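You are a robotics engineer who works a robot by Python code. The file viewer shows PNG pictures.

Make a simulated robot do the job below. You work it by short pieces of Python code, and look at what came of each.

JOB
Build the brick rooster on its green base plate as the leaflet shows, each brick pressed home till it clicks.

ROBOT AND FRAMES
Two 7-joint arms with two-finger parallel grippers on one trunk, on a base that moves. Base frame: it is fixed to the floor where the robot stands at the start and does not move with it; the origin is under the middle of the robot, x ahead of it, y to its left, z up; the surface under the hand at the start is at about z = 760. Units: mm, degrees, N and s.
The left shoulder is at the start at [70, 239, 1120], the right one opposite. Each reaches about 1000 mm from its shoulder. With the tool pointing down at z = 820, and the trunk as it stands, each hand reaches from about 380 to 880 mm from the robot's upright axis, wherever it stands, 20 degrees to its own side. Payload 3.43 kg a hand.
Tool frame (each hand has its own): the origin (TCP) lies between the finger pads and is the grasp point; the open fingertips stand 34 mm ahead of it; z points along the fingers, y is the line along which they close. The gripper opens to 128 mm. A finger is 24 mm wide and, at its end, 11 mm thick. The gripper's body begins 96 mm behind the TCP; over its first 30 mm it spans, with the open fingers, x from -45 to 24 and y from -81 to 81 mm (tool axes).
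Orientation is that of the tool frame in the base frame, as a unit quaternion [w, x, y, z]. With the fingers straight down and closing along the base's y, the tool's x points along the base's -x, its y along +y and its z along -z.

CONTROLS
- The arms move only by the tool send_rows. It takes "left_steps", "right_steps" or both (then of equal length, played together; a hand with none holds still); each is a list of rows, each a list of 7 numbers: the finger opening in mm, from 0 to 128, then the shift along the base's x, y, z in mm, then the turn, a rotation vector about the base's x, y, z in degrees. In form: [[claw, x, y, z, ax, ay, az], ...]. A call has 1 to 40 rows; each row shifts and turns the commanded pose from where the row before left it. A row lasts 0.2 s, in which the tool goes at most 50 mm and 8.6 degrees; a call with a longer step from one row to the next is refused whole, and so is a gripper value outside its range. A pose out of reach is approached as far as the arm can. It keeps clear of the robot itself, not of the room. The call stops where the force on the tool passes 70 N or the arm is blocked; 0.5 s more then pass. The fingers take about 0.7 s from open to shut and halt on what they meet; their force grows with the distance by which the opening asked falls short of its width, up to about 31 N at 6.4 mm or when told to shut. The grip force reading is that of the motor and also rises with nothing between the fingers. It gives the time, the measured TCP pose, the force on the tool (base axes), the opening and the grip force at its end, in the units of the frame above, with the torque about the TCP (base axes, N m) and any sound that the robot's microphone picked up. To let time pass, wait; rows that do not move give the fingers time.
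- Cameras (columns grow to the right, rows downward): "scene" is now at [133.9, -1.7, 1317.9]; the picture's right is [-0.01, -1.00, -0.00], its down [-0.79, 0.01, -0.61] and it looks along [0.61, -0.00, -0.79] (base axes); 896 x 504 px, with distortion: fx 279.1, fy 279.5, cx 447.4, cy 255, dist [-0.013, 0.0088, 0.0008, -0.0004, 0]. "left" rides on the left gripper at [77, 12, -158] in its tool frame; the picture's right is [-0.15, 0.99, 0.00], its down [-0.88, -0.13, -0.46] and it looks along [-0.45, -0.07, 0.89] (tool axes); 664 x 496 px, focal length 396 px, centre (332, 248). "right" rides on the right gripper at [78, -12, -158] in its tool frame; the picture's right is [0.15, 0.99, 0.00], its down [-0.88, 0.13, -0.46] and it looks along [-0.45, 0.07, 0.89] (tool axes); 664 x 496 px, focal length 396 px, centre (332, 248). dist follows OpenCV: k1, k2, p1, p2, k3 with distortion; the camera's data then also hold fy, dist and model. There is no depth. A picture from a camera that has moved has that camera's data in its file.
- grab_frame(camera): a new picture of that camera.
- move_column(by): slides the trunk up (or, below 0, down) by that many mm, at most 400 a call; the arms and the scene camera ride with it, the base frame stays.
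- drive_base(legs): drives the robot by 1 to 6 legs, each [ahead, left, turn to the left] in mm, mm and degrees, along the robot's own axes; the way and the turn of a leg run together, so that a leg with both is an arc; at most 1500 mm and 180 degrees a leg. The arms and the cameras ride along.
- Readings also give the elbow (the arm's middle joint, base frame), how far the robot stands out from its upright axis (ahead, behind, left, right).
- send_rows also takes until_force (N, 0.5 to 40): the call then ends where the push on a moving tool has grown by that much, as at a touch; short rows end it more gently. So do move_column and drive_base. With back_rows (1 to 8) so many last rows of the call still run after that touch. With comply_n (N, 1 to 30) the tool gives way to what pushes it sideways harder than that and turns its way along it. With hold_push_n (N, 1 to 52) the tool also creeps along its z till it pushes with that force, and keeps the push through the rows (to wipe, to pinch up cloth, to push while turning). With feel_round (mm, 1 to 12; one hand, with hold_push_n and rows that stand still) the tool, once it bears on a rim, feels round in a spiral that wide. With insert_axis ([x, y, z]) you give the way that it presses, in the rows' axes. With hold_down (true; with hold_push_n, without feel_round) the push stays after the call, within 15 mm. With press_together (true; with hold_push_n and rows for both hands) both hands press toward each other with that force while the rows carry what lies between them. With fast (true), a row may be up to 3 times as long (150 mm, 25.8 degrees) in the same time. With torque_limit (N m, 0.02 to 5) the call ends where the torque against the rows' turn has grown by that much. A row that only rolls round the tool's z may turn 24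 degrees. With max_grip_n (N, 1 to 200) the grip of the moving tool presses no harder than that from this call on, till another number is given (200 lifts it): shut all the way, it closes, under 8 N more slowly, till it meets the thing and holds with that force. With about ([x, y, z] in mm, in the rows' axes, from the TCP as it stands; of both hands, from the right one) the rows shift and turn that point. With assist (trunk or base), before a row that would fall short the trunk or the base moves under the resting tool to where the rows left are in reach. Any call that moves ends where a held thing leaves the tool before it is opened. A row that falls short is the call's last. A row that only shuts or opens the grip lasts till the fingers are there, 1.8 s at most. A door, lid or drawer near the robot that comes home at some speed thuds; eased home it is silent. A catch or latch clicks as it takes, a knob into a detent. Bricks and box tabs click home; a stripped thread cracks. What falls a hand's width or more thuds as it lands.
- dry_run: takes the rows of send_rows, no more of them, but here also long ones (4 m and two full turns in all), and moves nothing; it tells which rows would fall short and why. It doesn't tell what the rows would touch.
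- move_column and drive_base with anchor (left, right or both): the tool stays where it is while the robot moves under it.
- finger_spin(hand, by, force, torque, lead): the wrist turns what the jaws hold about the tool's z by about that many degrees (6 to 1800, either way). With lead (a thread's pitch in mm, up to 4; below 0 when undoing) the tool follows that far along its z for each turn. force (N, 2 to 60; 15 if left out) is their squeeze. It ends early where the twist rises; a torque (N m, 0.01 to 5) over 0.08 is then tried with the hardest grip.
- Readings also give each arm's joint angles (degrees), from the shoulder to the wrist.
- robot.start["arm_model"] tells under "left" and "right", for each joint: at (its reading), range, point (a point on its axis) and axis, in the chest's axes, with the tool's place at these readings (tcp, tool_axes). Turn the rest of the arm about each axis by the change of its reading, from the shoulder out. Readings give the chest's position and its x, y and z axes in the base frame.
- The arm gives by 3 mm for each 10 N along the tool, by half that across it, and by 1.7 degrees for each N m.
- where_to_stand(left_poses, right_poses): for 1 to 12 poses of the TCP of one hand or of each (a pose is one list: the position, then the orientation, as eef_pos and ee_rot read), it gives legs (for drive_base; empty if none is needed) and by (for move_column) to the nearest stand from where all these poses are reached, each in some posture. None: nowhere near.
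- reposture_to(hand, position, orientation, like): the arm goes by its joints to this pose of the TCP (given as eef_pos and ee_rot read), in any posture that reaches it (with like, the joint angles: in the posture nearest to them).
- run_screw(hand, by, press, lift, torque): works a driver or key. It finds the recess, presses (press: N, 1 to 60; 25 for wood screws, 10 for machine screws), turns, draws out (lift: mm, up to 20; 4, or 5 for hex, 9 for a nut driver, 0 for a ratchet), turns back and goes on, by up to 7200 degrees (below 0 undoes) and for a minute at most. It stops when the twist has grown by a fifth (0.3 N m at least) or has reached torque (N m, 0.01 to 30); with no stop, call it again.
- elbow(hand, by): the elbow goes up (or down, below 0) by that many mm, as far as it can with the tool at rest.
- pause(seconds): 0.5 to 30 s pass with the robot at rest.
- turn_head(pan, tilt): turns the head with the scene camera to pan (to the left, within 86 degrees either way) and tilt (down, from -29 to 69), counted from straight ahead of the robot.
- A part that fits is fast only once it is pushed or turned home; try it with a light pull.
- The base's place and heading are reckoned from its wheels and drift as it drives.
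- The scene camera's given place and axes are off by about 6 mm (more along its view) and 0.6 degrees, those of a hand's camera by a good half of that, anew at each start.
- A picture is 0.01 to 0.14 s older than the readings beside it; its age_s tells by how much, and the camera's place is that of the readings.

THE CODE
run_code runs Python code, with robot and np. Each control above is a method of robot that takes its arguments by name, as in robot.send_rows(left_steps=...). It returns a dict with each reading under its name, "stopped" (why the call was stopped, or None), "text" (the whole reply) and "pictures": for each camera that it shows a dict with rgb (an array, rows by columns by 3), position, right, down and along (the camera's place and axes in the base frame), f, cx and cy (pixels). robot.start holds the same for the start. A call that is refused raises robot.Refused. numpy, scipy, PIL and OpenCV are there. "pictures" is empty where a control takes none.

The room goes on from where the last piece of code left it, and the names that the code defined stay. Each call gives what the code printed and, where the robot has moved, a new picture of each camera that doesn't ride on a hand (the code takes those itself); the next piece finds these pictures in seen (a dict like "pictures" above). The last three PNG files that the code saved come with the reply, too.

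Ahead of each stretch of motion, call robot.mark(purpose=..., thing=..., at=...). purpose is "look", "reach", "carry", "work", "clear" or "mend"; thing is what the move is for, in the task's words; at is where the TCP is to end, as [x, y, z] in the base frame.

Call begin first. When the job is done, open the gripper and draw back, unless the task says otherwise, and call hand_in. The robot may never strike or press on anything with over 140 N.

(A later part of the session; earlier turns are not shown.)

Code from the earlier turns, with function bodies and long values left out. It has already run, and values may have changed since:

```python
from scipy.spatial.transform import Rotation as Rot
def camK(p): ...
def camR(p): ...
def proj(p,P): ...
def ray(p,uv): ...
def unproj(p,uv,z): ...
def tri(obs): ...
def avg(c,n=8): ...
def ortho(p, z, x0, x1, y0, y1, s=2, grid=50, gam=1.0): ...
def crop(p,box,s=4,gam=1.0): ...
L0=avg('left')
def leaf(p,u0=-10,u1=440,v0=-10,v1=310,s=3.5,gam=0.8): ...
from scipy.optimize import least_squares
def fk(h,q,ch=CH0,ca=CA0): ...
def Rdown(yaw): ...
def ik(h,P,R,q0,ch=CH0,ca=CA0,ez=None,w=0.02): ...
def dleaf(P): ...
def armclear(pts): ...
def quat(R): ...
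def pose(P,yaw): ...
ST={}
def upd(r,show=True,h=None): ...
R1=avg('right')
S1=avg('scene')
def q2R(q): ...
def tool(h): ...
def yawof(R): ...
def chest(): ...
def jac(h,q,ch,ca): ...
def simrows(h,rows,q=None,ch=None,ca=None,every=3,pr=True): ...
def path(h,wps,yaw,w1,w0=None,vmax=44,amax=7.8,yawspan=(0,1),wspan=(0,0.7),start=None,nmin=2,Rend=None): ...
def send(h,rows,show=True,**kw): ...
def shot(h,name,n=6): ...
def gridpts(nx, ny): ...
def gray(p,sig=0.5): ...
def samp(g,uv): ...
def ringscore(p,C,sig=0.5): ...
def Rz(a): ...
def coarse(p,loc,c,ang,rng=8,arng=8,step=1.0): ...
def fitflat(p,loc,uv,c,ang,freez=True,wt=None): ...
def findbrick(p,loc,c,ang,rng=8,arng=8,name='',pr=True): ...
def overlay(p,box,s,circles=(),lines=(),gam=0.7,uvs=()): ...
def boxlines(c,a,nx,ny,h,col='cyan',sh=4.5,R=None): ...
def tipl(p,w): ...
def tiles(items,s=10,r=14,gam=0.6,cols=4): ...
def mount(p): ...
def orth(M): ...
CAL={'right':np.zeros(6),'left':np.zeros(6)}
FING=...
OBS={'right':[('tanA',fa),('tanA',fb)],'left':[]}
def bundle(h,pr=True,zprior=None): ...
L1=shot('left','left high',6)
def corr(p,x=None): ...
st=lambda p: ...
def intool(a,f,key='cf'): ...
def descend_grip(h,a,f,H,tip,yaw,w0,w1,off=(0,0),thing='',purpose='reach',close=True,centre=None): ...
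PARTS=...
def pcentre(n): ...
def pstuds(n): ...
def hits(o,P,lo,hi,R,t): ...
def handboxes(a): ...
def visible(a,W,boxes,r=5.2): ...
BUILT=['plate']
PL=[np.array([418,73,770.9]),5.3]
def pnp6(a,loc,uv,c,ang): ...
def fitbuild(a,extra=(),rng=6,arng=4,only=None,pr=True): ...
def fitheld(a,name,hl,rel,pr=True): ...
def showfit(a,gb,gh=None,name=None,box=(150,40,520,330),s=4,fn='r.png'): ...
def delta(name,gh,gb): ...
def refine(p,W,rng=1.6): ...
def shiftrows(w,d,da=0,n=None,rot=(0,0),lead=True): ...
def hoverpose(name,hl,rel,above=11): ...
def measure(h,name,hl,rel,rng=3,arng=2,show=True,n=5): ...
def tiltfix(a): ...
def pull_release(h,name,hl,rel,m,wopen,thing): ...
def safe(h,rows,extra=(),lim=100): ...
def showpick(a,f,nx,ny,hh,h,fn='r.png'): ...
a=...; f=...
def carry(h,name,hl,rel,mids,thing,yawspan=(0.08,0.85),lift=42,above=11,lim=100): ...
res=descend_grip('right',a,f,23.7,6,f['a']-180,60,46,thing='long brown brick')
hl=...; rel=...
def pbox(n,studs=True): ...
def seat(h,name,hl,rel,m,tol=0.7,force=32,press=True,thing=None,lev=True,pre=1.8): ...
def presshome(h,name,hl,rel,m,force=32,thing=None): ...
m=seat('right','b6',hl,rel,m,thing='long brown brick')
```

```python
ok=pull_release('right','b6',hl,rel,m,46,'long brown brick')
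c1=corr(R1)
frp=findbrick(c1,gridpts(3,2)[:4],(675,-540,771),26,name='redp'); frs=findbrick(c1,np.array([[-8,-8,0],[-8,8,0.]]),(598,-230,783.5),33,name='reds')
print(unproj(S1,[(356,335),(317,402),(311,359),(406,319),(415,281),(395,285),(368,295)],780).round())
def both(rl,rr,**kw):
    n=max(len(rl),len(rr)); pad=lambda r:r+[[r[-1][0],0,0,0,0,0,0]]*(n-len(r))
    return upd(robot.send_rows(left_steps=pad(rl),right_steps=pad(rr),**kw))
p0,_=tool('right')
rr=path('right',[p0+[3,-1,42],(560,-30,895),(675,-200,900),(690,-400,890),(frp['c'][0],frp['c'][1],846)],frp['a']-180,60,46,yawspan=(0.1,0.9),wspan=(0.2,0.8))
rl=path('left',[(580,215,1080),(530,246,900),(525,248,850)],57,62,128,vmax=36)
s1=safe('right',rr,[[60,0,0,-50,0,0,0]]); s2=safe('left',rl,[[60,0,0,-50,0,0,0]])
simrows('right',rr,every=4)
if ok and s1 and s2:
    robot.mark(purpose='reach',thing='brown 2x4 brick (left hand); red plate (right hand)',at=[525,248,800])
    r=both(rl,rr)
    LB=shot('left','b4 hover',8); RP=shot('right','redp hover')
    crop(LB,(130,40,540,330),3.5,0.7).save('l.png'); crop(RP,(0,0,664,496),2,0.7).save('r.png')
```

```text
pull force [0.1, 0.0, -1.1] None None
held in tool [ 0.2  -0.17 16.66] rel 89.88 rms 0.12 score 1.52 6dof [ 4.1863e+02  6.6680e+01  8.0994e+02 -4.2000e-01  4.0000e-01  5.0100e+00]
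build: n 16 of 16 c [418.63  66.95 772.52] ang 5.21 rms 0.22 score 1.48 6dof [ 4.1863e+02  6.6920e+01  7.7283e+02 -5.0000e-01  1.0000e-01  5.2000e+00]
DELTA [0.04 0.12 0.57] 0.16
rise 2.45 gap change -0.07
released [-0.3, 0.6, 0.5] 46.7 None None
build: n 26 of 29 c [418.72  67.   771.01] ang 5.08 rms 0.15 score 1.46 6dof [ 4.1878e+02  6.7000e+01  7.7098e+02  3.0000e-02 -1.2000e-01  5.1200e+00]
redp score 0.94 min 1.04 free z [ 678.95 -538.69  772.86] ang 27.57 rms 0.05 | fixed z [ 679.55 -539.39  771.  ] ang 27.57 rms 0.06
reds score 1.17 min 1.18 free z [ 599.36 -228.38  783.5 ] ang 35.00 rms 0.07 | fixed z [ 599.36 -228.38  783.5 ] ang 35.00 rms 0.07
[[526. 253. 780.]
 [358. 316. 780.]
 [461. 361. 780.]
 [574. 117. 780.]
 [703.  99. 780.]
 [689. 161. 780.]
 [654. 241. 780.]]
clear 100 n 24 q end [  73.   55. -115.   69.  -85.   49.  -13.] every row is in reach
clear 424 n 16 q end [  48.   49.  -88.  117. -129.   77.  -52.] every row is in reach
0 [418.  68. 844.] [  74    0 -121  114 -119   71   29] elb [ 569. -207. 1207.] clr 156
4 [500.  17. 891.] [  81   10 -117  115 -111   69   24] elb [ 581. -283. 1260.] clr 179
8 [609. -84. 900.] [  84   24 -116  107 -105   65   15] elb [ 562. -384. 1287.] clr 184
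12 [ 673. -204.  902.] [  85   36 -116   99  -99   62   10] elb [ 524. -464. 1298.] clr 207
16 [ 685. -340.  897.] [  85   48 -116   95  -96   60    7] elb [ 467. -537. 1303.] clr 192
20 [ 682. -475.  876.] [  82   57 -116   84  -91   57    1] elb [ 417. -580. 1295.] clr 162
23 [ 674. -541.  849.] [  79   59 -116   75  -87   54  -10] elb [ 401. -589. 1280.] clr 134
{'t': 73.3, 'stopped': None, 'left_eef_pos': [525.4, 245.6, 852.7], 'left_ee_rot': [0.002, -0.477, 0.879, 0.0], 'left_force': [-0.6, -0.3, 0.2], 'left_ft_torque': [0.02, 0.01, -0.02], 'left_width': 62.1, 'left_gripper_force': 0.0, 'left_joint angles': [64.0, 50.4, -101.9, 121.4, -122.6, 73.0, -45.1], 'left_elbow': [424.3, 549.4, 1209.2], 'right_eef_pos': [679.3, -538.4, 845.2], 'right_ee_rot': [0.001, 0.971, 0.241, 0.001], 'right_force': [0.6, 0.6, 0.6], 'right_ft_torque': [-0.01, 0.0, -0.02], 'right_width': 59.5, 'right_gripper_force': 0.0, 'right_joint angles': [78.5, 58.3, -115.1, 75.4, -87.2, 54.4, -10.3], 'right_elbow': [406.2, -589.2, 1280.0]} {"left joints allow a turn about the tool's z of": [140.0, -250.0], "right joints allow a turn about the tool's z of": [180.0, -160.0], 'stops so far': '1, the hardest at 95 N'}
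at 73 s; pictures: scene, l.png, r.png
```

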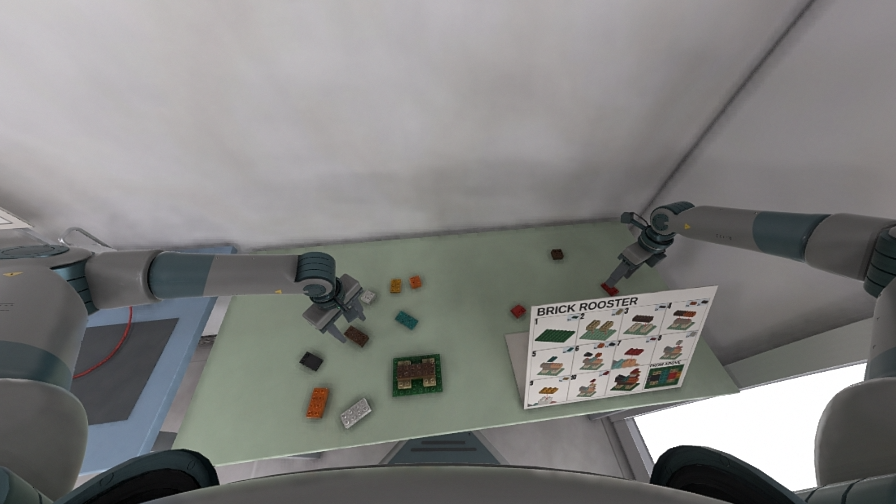

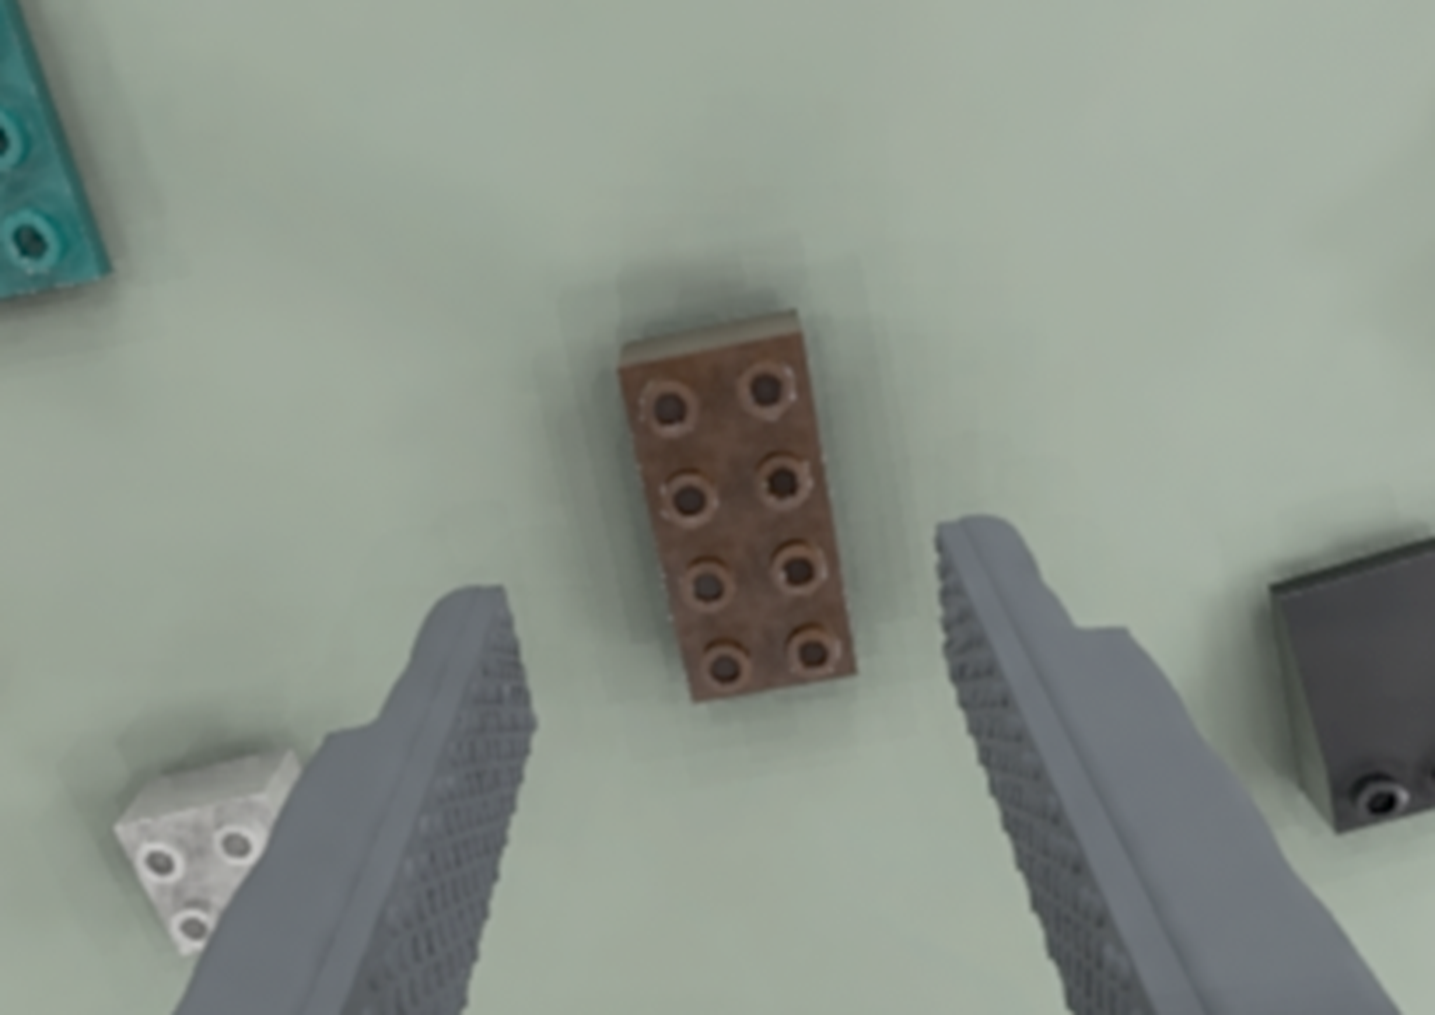

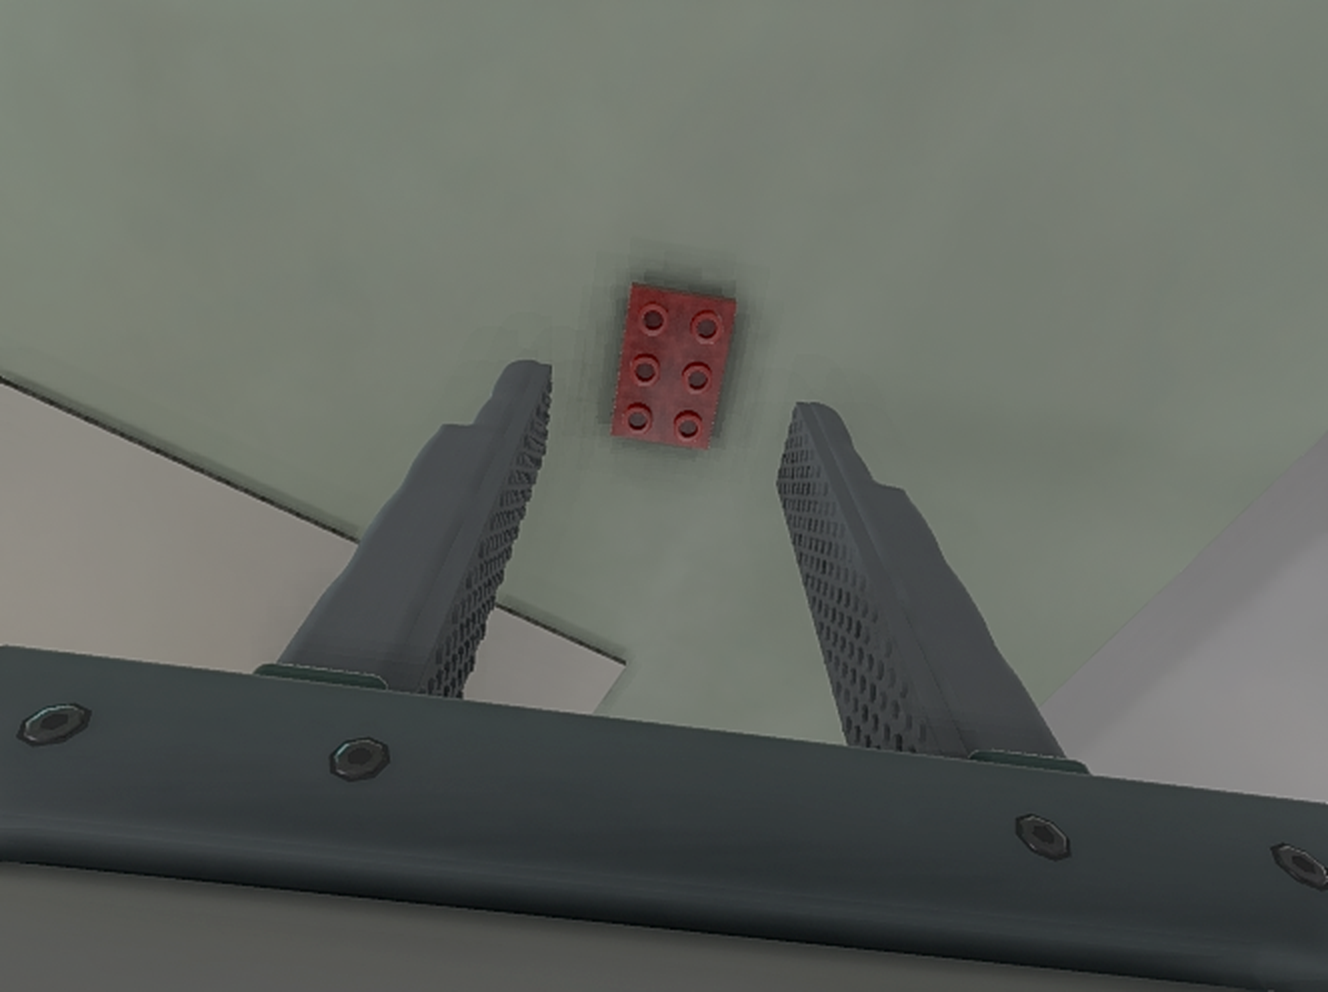

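```python
tiles([(L1,(212,216)),(L1,(223,253)),(L1,(464,180)),(L1,(464,223)),(LB,(273,207)),(LB,(283,246)),(LB,(397,189)),(LB,(400,230))],s=14).save('l.png')
a=corr(LB); f=findbrick(a,gridpts(4,2),(525,248,783),57,name='b4')
a0=corr(L0); f0=findbrick(a0,gridpts(4,2),(525,250,783),57,name='b4 L0')
a1=corr(L1); f1=findbrick(a1,gridpts(6,2),(668.7,-121.7,783),41.5,name='b6 L1')
f1t=findbrick(a1,gridpts(4,2),(574,112,771),57,name='teal L1'); f0t=findbrick(a0,gridpts(4,2),(574,112,771),57,name='teal L0')
ar=corr(RP); fr=findbrick(ar,gridpts(3,2),(679,-539,771),27.5,name='redp')
```

```text
b4 score 1.21 min 1.22 free z [521.47 249.8  784.76] ang 59.73 rms 0.07 | fixed z [521.83 250.28 783.  ] ang 59.72 rms 0.18
b4 L0 score 0.88 min 0.88 free z [526.05 247.94 784.97] ang 59.77 rms 0.11 | fixed z [526.18 248.51 783.  ] ang 59.78 rms 0.12
b6 L1 score 0.32 min 0.22 free z [ 675.88 -118.81  782.44] ang 41.04 rms 0.22 | fixed z [ 675.81 -118.62  783.  ] ang 41.04 rms 0.22
teal L1 score 0.49 min 0.46 free z [579.33 110.86 765.65] ang 58.06 rms 0.11 | fixed z [579.39 110.91 771.  ] ang 58.08 rms 0.13
teal L0 score 0.67 min 0.53 free z [577.8  110.63 773.01] ang 58.20 rms 0.09 | fixed z [578.15 110.61 771.  ] ang 58.20 rms 0.11
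redp score 1.20 min 1.07 free z [ 678.96 -539.94  769.94] ang 27.50 rms 0.07 | fixed z [ 679.23 -539.73  771.  ] ang 27.49 rms 0.11
at 73 s; pictures: l.png
```

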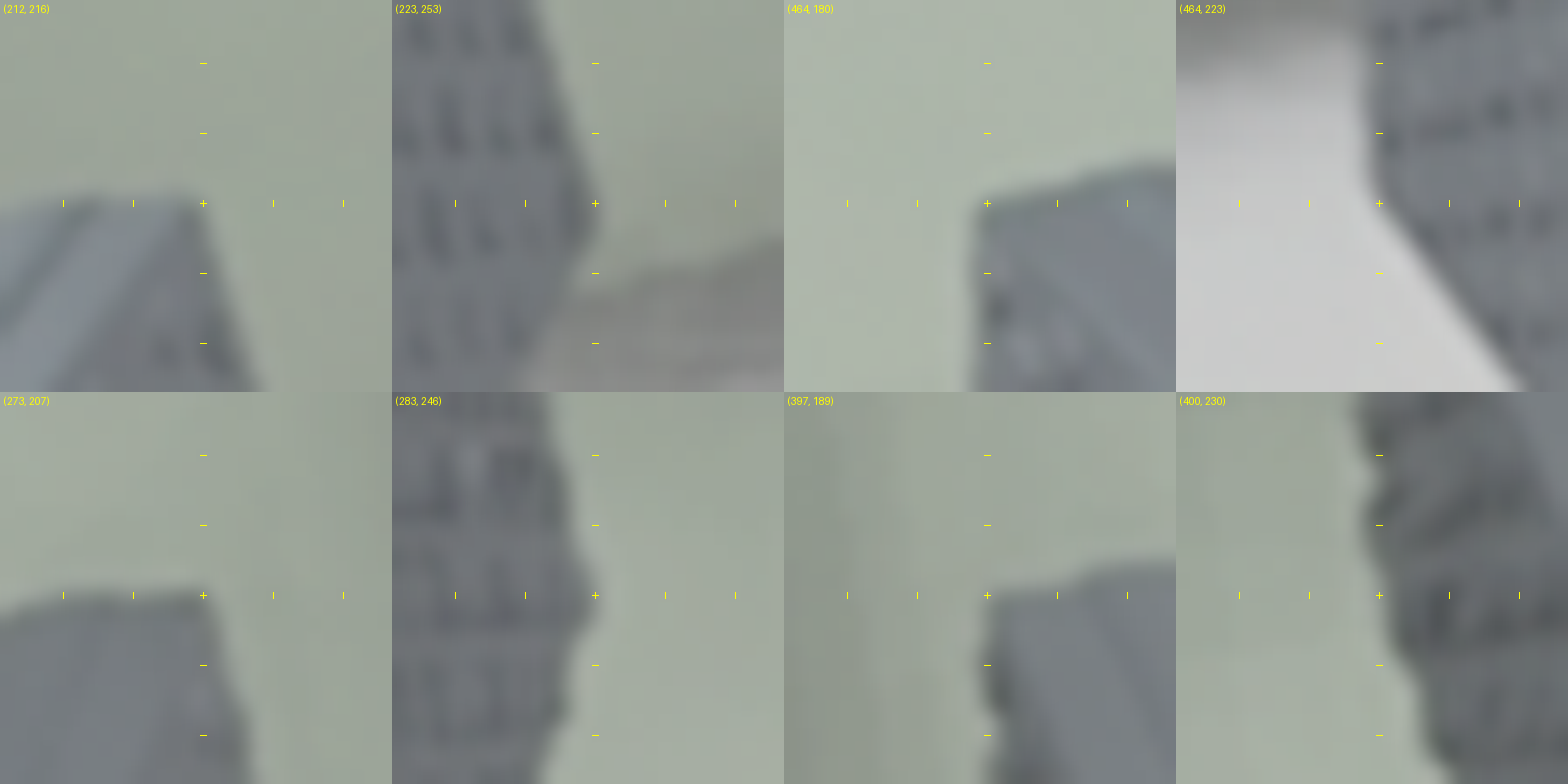

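```python
FING['left']=[(L1,[(211.7,215.3),(223.5,254.5),(463.0,179.9),(463.3,222.3)]),(LB,[(273.4,206.5),(283.3,246.8),(396.8,188.8),(400.3,230.5)])]
OBS['left']=[('b4',f),('b4',f0),('b6',f1),('teal',f1t),('teal',f0t)]
def bundle(h,pr=True,known={}):
    names=sorted(set(n for n,_ in OBS[h])); obs=OBS[h]; pics=[]
    for n,f in obs:
        raw=f['p'].get('raw',f['p'])
        if not any(raw is q for q in pics): pics.append(raw)
    idx=lambda f:[i for i,q in enumerate(pics) if q is f['p'].get('raw',f['p'])][0]
    x0=np.r_[CAL[h],1.4,11.7,34,np.concatenate([[*[f for m,f in obs if m==n][0]['cf'],[f for m,f in obs if m==n][0]['a']] for n in names]),np.zeros(6*len(pics))]
    nb=9+4*len(names)
    def F(x):
        e=[x[:3]/3.5,x[3:6]/0.35,[(x[6]-1.4)/.5,(x[7]-11.7)/.3,(x[8]-34)/0.5]]
        for p,uv in FING[h]:
            q=corr(p,x[:6]); w=(p['width']+x[6])/2
            P=np.array([[x[7],-w,x[8]],[-x[7],-w,x[8]],[x[7],w,x[8]],[-x[7],w,x[8]]])
            e.append(((proj(q,P@q['Rt'].T+q['tcp'])-uv)/np.array([[.4,.5],[.6,1.5],[.4,.5],[.6,1.5]])).ravel())
        for n,f in obs:
            b=x[9+4*names.index(n):][:4]; d=x[nb+6*idx(f):][:6]
            q=corr(f['p'],x[:6]); W=f['loc']@Rz(b[3]).T+b[:3]
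            W=Rot.from_rotvec(np.radians(d[3:])).apply(W-q['tcp'])+q['tcp']+d[:3]
            e.append(((proj(q,W)-f['uv'])/0.15).ravel())
        for n,(v,sd) in known.items(): e.append((x[9+4*names.index(n):][:4]-v)/np.array(sd))
        e.append((x[nb:].reshape(-1,6)/[.6,.6,.5,.1,.1,.1]).ravel())
        return np.concatenate(e)
    s=least_squares(F,x0,loss='soft_l1',f_scale=2); cov=np.linalg.inv(s.jac.T@s.jac); sd=np.sqrt(np.diag(cov))
    if pr:
        print('cal',s.x[:9].round(2).tolist(),'sd',sd[:9].round(2).tolist(),'rms %.2f'%np.sqrt(np.mean(s.fun**2)))
        for i,n in enumerate(names): print(' ',n,s.x[9+4*i:13+4*i].round(2).tolist(),sd[9+4*i:13+4*i].round(2).tolist())
        print(' per picture',s.x[nb:].reshape(-1,6).round(2).tolist())
    CAL[h]=s.x[:6]
np.set_printoptions(suppress=True)
bundle('left',known={'b6':([668.7,-121.9,783.3,41.5],[.7,.7,.7,.3])})
bundle('left',known={'b6':([668.7,-121.9,783.3,41.5],[.7,.7,.7,.3]),'b4':([0,0,783.3,0],[1e5,1e5,.7,1e5])})
a=corr(LB); f=findbrick(a,gridpts(4,2),(523,249,783),59,name='b4'); print(intool(a,f)); showpick(a,f,4,2,19.2,'left','l.png')
```

```text
cal [2.48, -1.36, 0.25, 0.14, 0.32, 0.13, 1.53, 11.71, 33.95] sd [0.55, 0.46, 0.76, 0.11, 0.12, 0.1, 0.33, 0.18, 0.48] rms 0.81
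  b4 [521.21, 245.49, 783.68, 59.61] [0.56, 0.48, 1.01, 0.15]
  b6 [668.79, -121.75, 783.21, 41.18] [0.58, 0.54, 0.66, 0.2]
  teal [572.74, 107.87, 770.77, 58.04] [0.54, 0.46, 1.6, 0.18]
 per picture [[0.03, 0.12, 0.03, -0.01, 0.01, 0.0], [0.08, 0.02, 0.1, 0.01, -0.01, 0.01], [-0.04, -0.03, -0.19, 0.0, -0.03, -0.03]]
cal [2.42, -1.34, 0.39, 0.14, 0.33, 0.14, 1.49, 11.7, 34.0] sd [0.52, 0.46, 0.6, 0.11, 0.12, 0.1, 0.3, 0.18, 0.45] rms 0.80
  b4 [521.24, 245.5, 783.43, 59.6] [0.56, 0.48, 0.58, 0.15]
  b6 [668.78, -121.73, 783.19, 41.17] [0.58, 0.54, 0.66, 0.2]
  teal [572.76, 107.84, 770.61, 58.04] [0.54, 0.45, 1.52, 0.18]
 per picture [[0.03, 0.14, 0.09, -0.01, 0.01, 0.0], [0.08, 0.02, 0.11, 0.01, -0.01, 0.01], [-0.05, -0.04, -0.2, 0.0, -0.02, -0.03]]
b4 score 1.22 min 1.22 free z [521.25 245.63 783.54] ang 59.61 rms 0.07 | fixed z [521.37 245.77 783.  ] ang 59.61 rms 0.09
(array([ 1.92,  3.41, 68.86]), 2.68)
at 73 s; pictures: l.png
```

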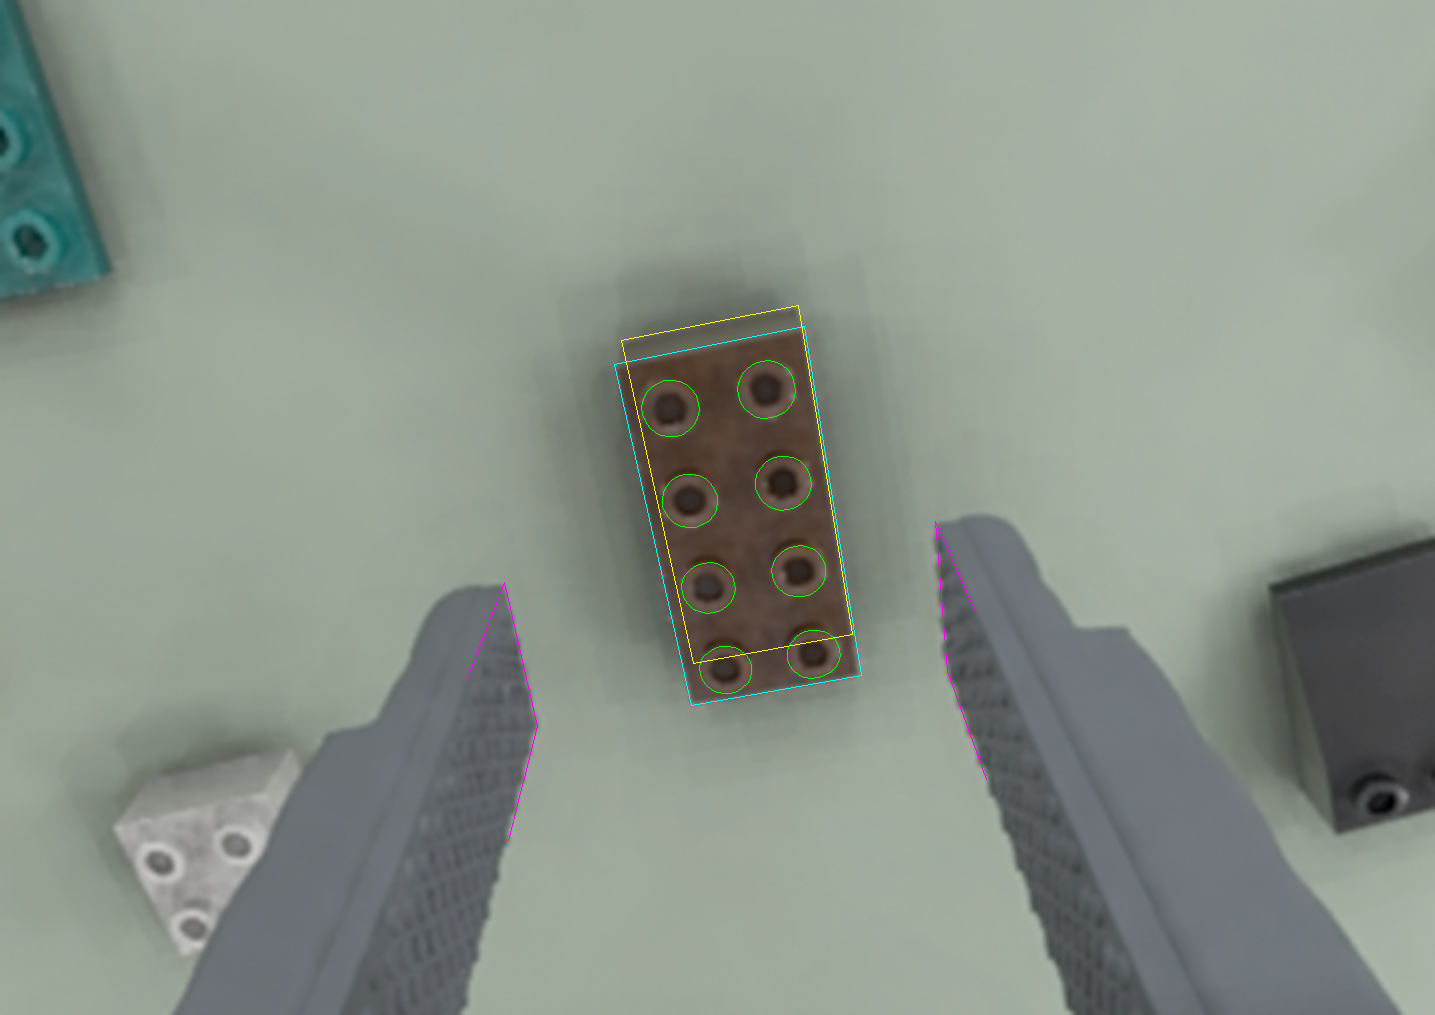

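```python
res=descend_grip('left',a,f,23.7,5,f['a'],62,46,off=(6,0),thing='brown 2x4 brick')
if res:
    b,g=res; hl,e=intool(b,g); rel=-90+e
    m=carry('left','b4',hl,rel,[(465,160,885)],'brown 2x4 brick',lift=50)
```

```text
{'t': 76.0, 'stopped': None, 'left_eef_pos': [519.5, 240.7, 797.8], 'left_ee_rot': [-0.001, -0.498, 0.867, 0.002], 'left_force': [-0.4, 0.1, 0.1], 'left_ft_torque': [0.0, 0.04, 0.02], 'left_width': 46.4, 'left_gripper_force': 0.1, 'left_joint angles': [59.0, 47.7, -103.2, 115.7, -126.7, 69.0, -42.7], 'left_elbow': [425.4, 533.2, 1176.2]} {"left joints allow a turn about the tool's z of": [150.0, -270.0], 'stops so far': '1, the hardest at 95 N'}
before closing score 1.32 min 1.17 free z [522.28 245.56 783.04] ang 59.50 rms 0.10 | fixed z [522.14 245.37 783.54] ang 59.51 rms 0.12
(array([-6.12,  0.07, 15.92]), -0.2)
{'t': 76.7, 'stopped': None, 'left_eef_pos': [519.4, 241.1, 797.7], 'left_ee_rot': [-0.002, -0.498, 0.867, 0.001], 'left_force': [0.1, -0.3, 0.2], 'left_ft_torque': [0.03, -0.02, 0.02], 'left_width': 30.5, 'left_gripper_force': 30.7, 'left_joint angles': [58.9, 47.8, -103.1, 115.6, -126.6, 68.9, -42.8], 'left_elbow': [424.2, 534.1, 1174.3]} {'left_mean force': [-0.1, -0.18, 0.32], 'right_mean force': [0.12, -0.02, 0.19], "left joints allow a turn about the tool's z of": [150.0, -270.0], 'stops so far': '1, the hardest at 95 N'}
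gripped score 1.26 min 1.15 free z [521.79 246.03 782.29] ang 59.58 rms 0.10 | fixed z [521.58 245.73 783.04] ang 59.57 rms 0.15
(array([-6.37,  0.09, 16.02]), -0.11)
clear 286 n 9 q end [  50.   31.  -99.  129. -135.   91.   17.] every row is in reach
{'t': 78.9, 'stopped': None, 'left_eef_pos': [416.8, 91.8, 858.3], 'left_ee_rot': [0.001, 0.738, -0.675, 0.002], 'left_force': [-0.9, -0.8, -0.9], 'left_ft_torque': [-0.01, 0.0, -0.01], 'left_width': 30.5, 'left_gripper_force': 30.9, 'left_joint angles': [51.8, 30.5, -97.6, 131.7, -132.8, 92.4, 17.7], 'left_elbow': [462.3, 426.0, 1101.1]} {"left joints allow a turn about the tool's z of": [230.0, -180.0], 'stops so far': '1, the hardest at 95 N'}
held in tool [-6.21  0.19 15.62] rel -90.12 rms 0.13 score 1.42 6dof [415.66  97.54 840.59   0.69   0.47   5.04]
build: n 26 of 28 c [419.69  66.21 771.35] ang 5.19 rms 0.18 score 1.39 6dof [419.7   66.2  771.32  -0.06  -0.04   5.19]
DELTA [  1.14   0.93 -12.48] 0.22
at 79 s; pictures: scene, r.png
```

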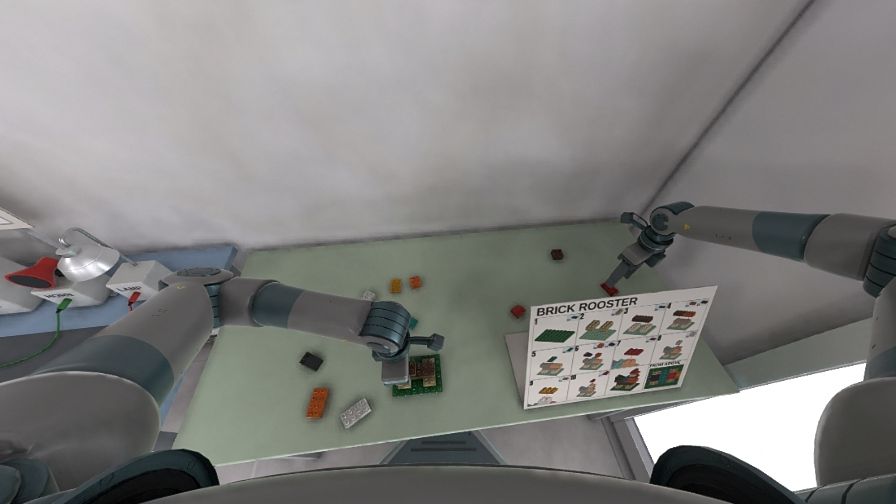

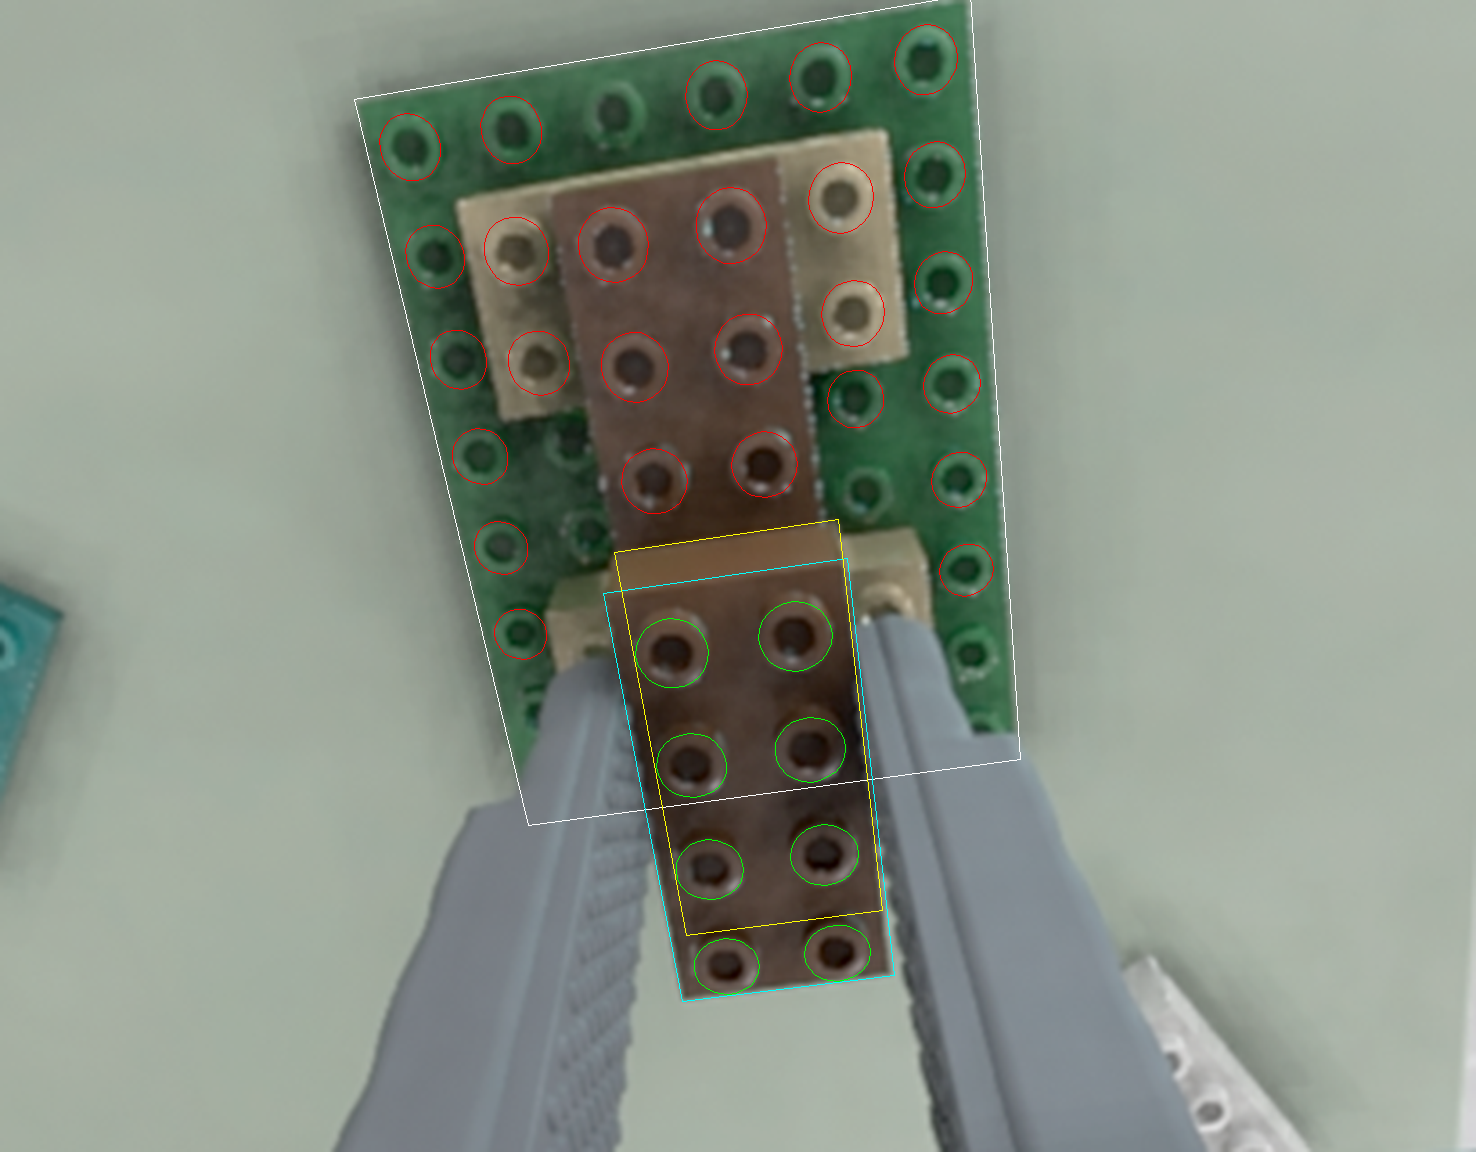

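```python
ST['clicked']=False
m=seat('left','b4',hl,rel,m,thing='brown 2x4 brick')
```

```text
touch [416.9, 92.8, 846.8] [-0.5, -0.9, -0.5] None stopped in row 9 (left hand): the force 
held in tool [-6.13  0.21 15.46] rel -90.17 rms 0.14 score 1.43 6dof [415.82  98.88 830.81   1.07   0.5    5.46]
build: n 28 of 28 c [418.77  66.38 771.29] ang 5.42 rms 0.19 score 1.40 6dof [418.75  66.38 771.28  -0.02   0.1    5.43]
DELTA [-0.07 -0.04 -3.22] 0.03
PRESSED [416.8, 92.9, 843.0] [-1.6, 4.3, 33.3] [0.17, 0.14, 0.01] HEARD click None
held in tool [-6.09  0.18 15.39] rel -90.13 rms 0.12 score 1.45 6dof [415.92  99.13 826.93   0.88   0.54   5.49]
build: n 27 of 28 c [418.89  66.86 770.34] ang 5.43 rms 0.16 score 1.41 6dof [418.89  66.85 770.33  -0.04   0.02   5.43]
DELTA [-0.05  0.09 -0.06] -0.0
at 83 s; pictures: scene, r.png
```

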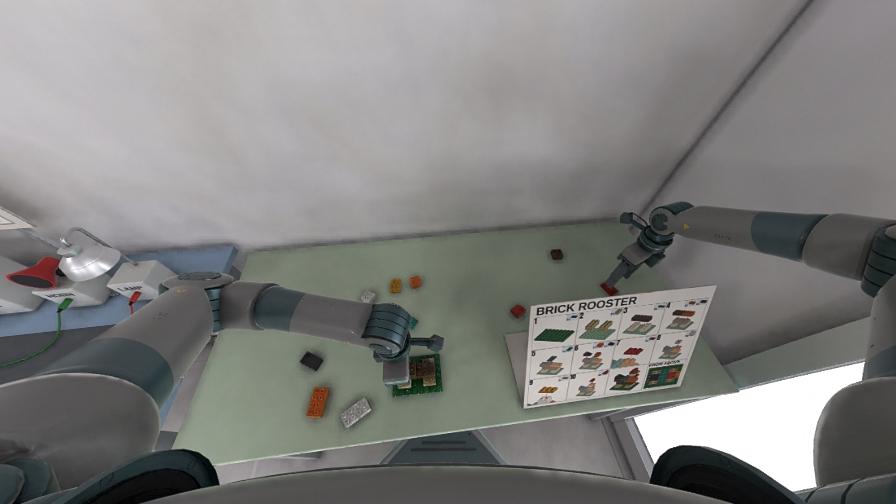

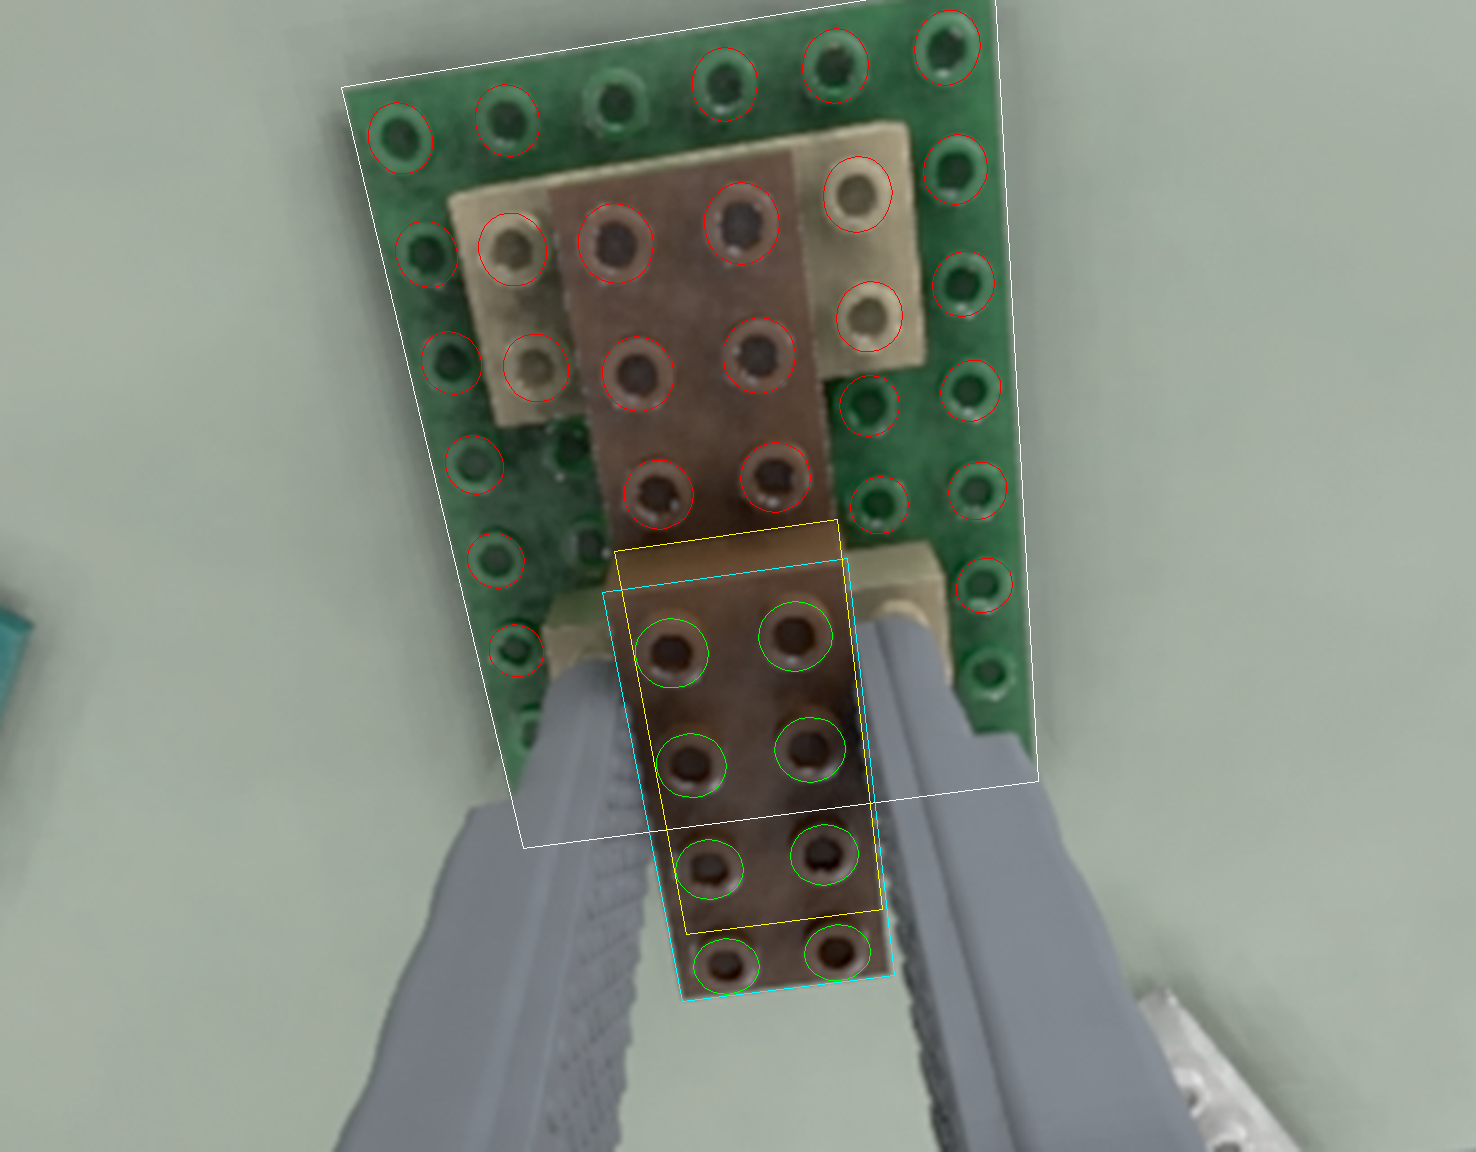

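```python
def reach(h,xy,yaw,w0,w1,mids,thing,z=846,lift=45,lim=100,gz=800):
    p0,_=tool(h); first=np.array(mids[0] if mids else (*xy,z),float); u=(first-p0)[:2]; u/=np.linalg.norm(u)
    rows=path(h,[p0+[3*u[0],3*u[1],lift]]+list(mids)+[(xy[0],xy[1],z)],yaw,w1,w0,yawspan=(0.12,0.95),wspan=(0.2,0.8))
    if not safe(h,rows,[[w1,0,0,gz-z,0,0,0]],lim): return None
    robot.mark(purpose='reach',thing=thing,at=[round(xy[0]),round(xy[1]),gz])
    r=send(h,rows)
    if r['stopped']: return None
    return corr(shot(h,thing+' hover'))
if pull_release('left','b4',hl,rel,m,46,'brown 2x4 brick'):
    a=reach('left',(353.5,308.5),179,46,60,[(385,210,890),(357,298,872)],'orange 2x4 brick',lift=35)
    if a:
        f=findbrick(a,gridpts(4,2),(353.5,308.5,783),-1,name='or4'); print(intool(a,f)); showpick(a,f,4,2,19.2,'left','l.png')
```

```text
pull force [0.4, 0.1, -1.0] None None
held in tool [-6.15  0.2  15.51] rel -90.17 rms 0.15 score 1.41 6dof [415.56  99.38 829.64   1.08   0.38   5.49]
build: n 26 of 28 c [418.55  66.87 773.4 ] ang 5.45 rms 0.17 score 1.41 6dof [418.55  66.85 773.36  -0.11  -0.01   5.45]
DELTA [-0.05 -0.05  0.05] 0.03
rise 3.08 gap change -0.11
released [-0.3, 0.5, 0.1] 45.8 None None
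build: n 32 of 34 c [422.22  66.63 770.59] ang 4.52 rms 0.16 score 1.42 6dof [422.22  66.61 770.53  -0.07  -0.01   4.52]
clear 289 n 15 q end [  27.   65.  -85.  135. -147.   74.   76.] left hand would fall short: row 9, 10 (row 9: joint 4 at its end (1 is at the shoulder); short by 12.0 mm and 4.0 degrees; another posture of the arm reaches the last pose; with assist the robot looks for a place from which the rows are in reach)
at 85 s; pictures: scene
```

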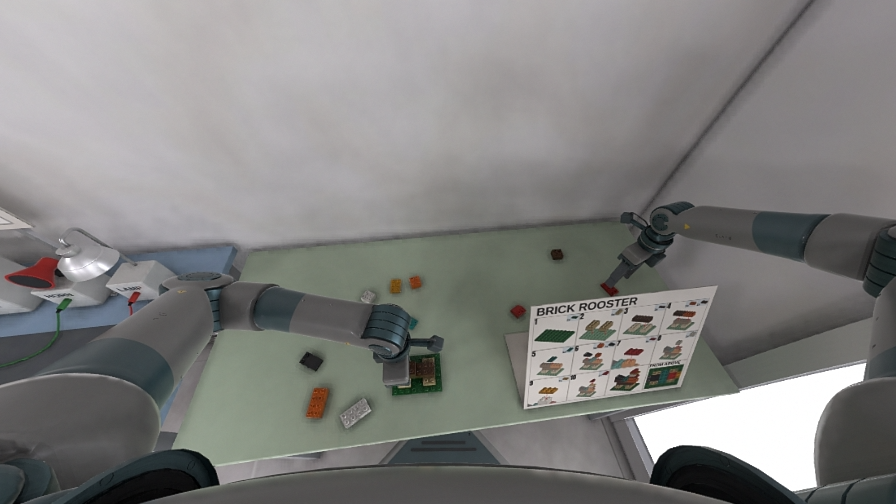

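```python
a=reach('left',(353.5,308.5),179,46,60,[(410,180,872),(378,260,848)],'orange 2x4 brick',lift=33,z=835)
if a:
    f=findbrick(a,gridpts(4,2),(353.5,308.5,783),-1,name='or4'); print(intool(a,f)); showpick(a,f,4,2,19.2,'left','l.png')
```

```text
clear 289 n 15 q end [  27.   65.  -84.  135. -147.   75.   76.] every row is in reach
{'t': 88.3, 'stopped': None, 'left_eef_pos': [351.9, 309.6, 833.8], 'left_ee_rot': [0.0, 1.0, -0.01, 0.003], 'left_force': [-1.3, -0.7, 0.0], 'left_ft_torque': [0.04, 0.03, 0.02], 'left_width': 59.6, 'left_gripper_force': 0.0, 'left_joint angles': [28.1, 66.9, -82.3, 139.5, -144.4, 77.2, 76.4], 'left_elbow': [259.3, 622.4, 1167.7]} {"left joints allow a turn about the tool's z of": [270.0, -160.0], 'stops so far': '1, the hardest at 95 N'}
or4 score 1.30 min 1.34 free z [353.13 309.54 782.87] ang -2.21 rms 0.05 | fixed z [353.18 309.53 783.  ] ang -2.21 rms 0.05
(array([ 0.66, -0.73, 51.2 ]), -1.02)
at 88 s; pictures: scene, l.png
```

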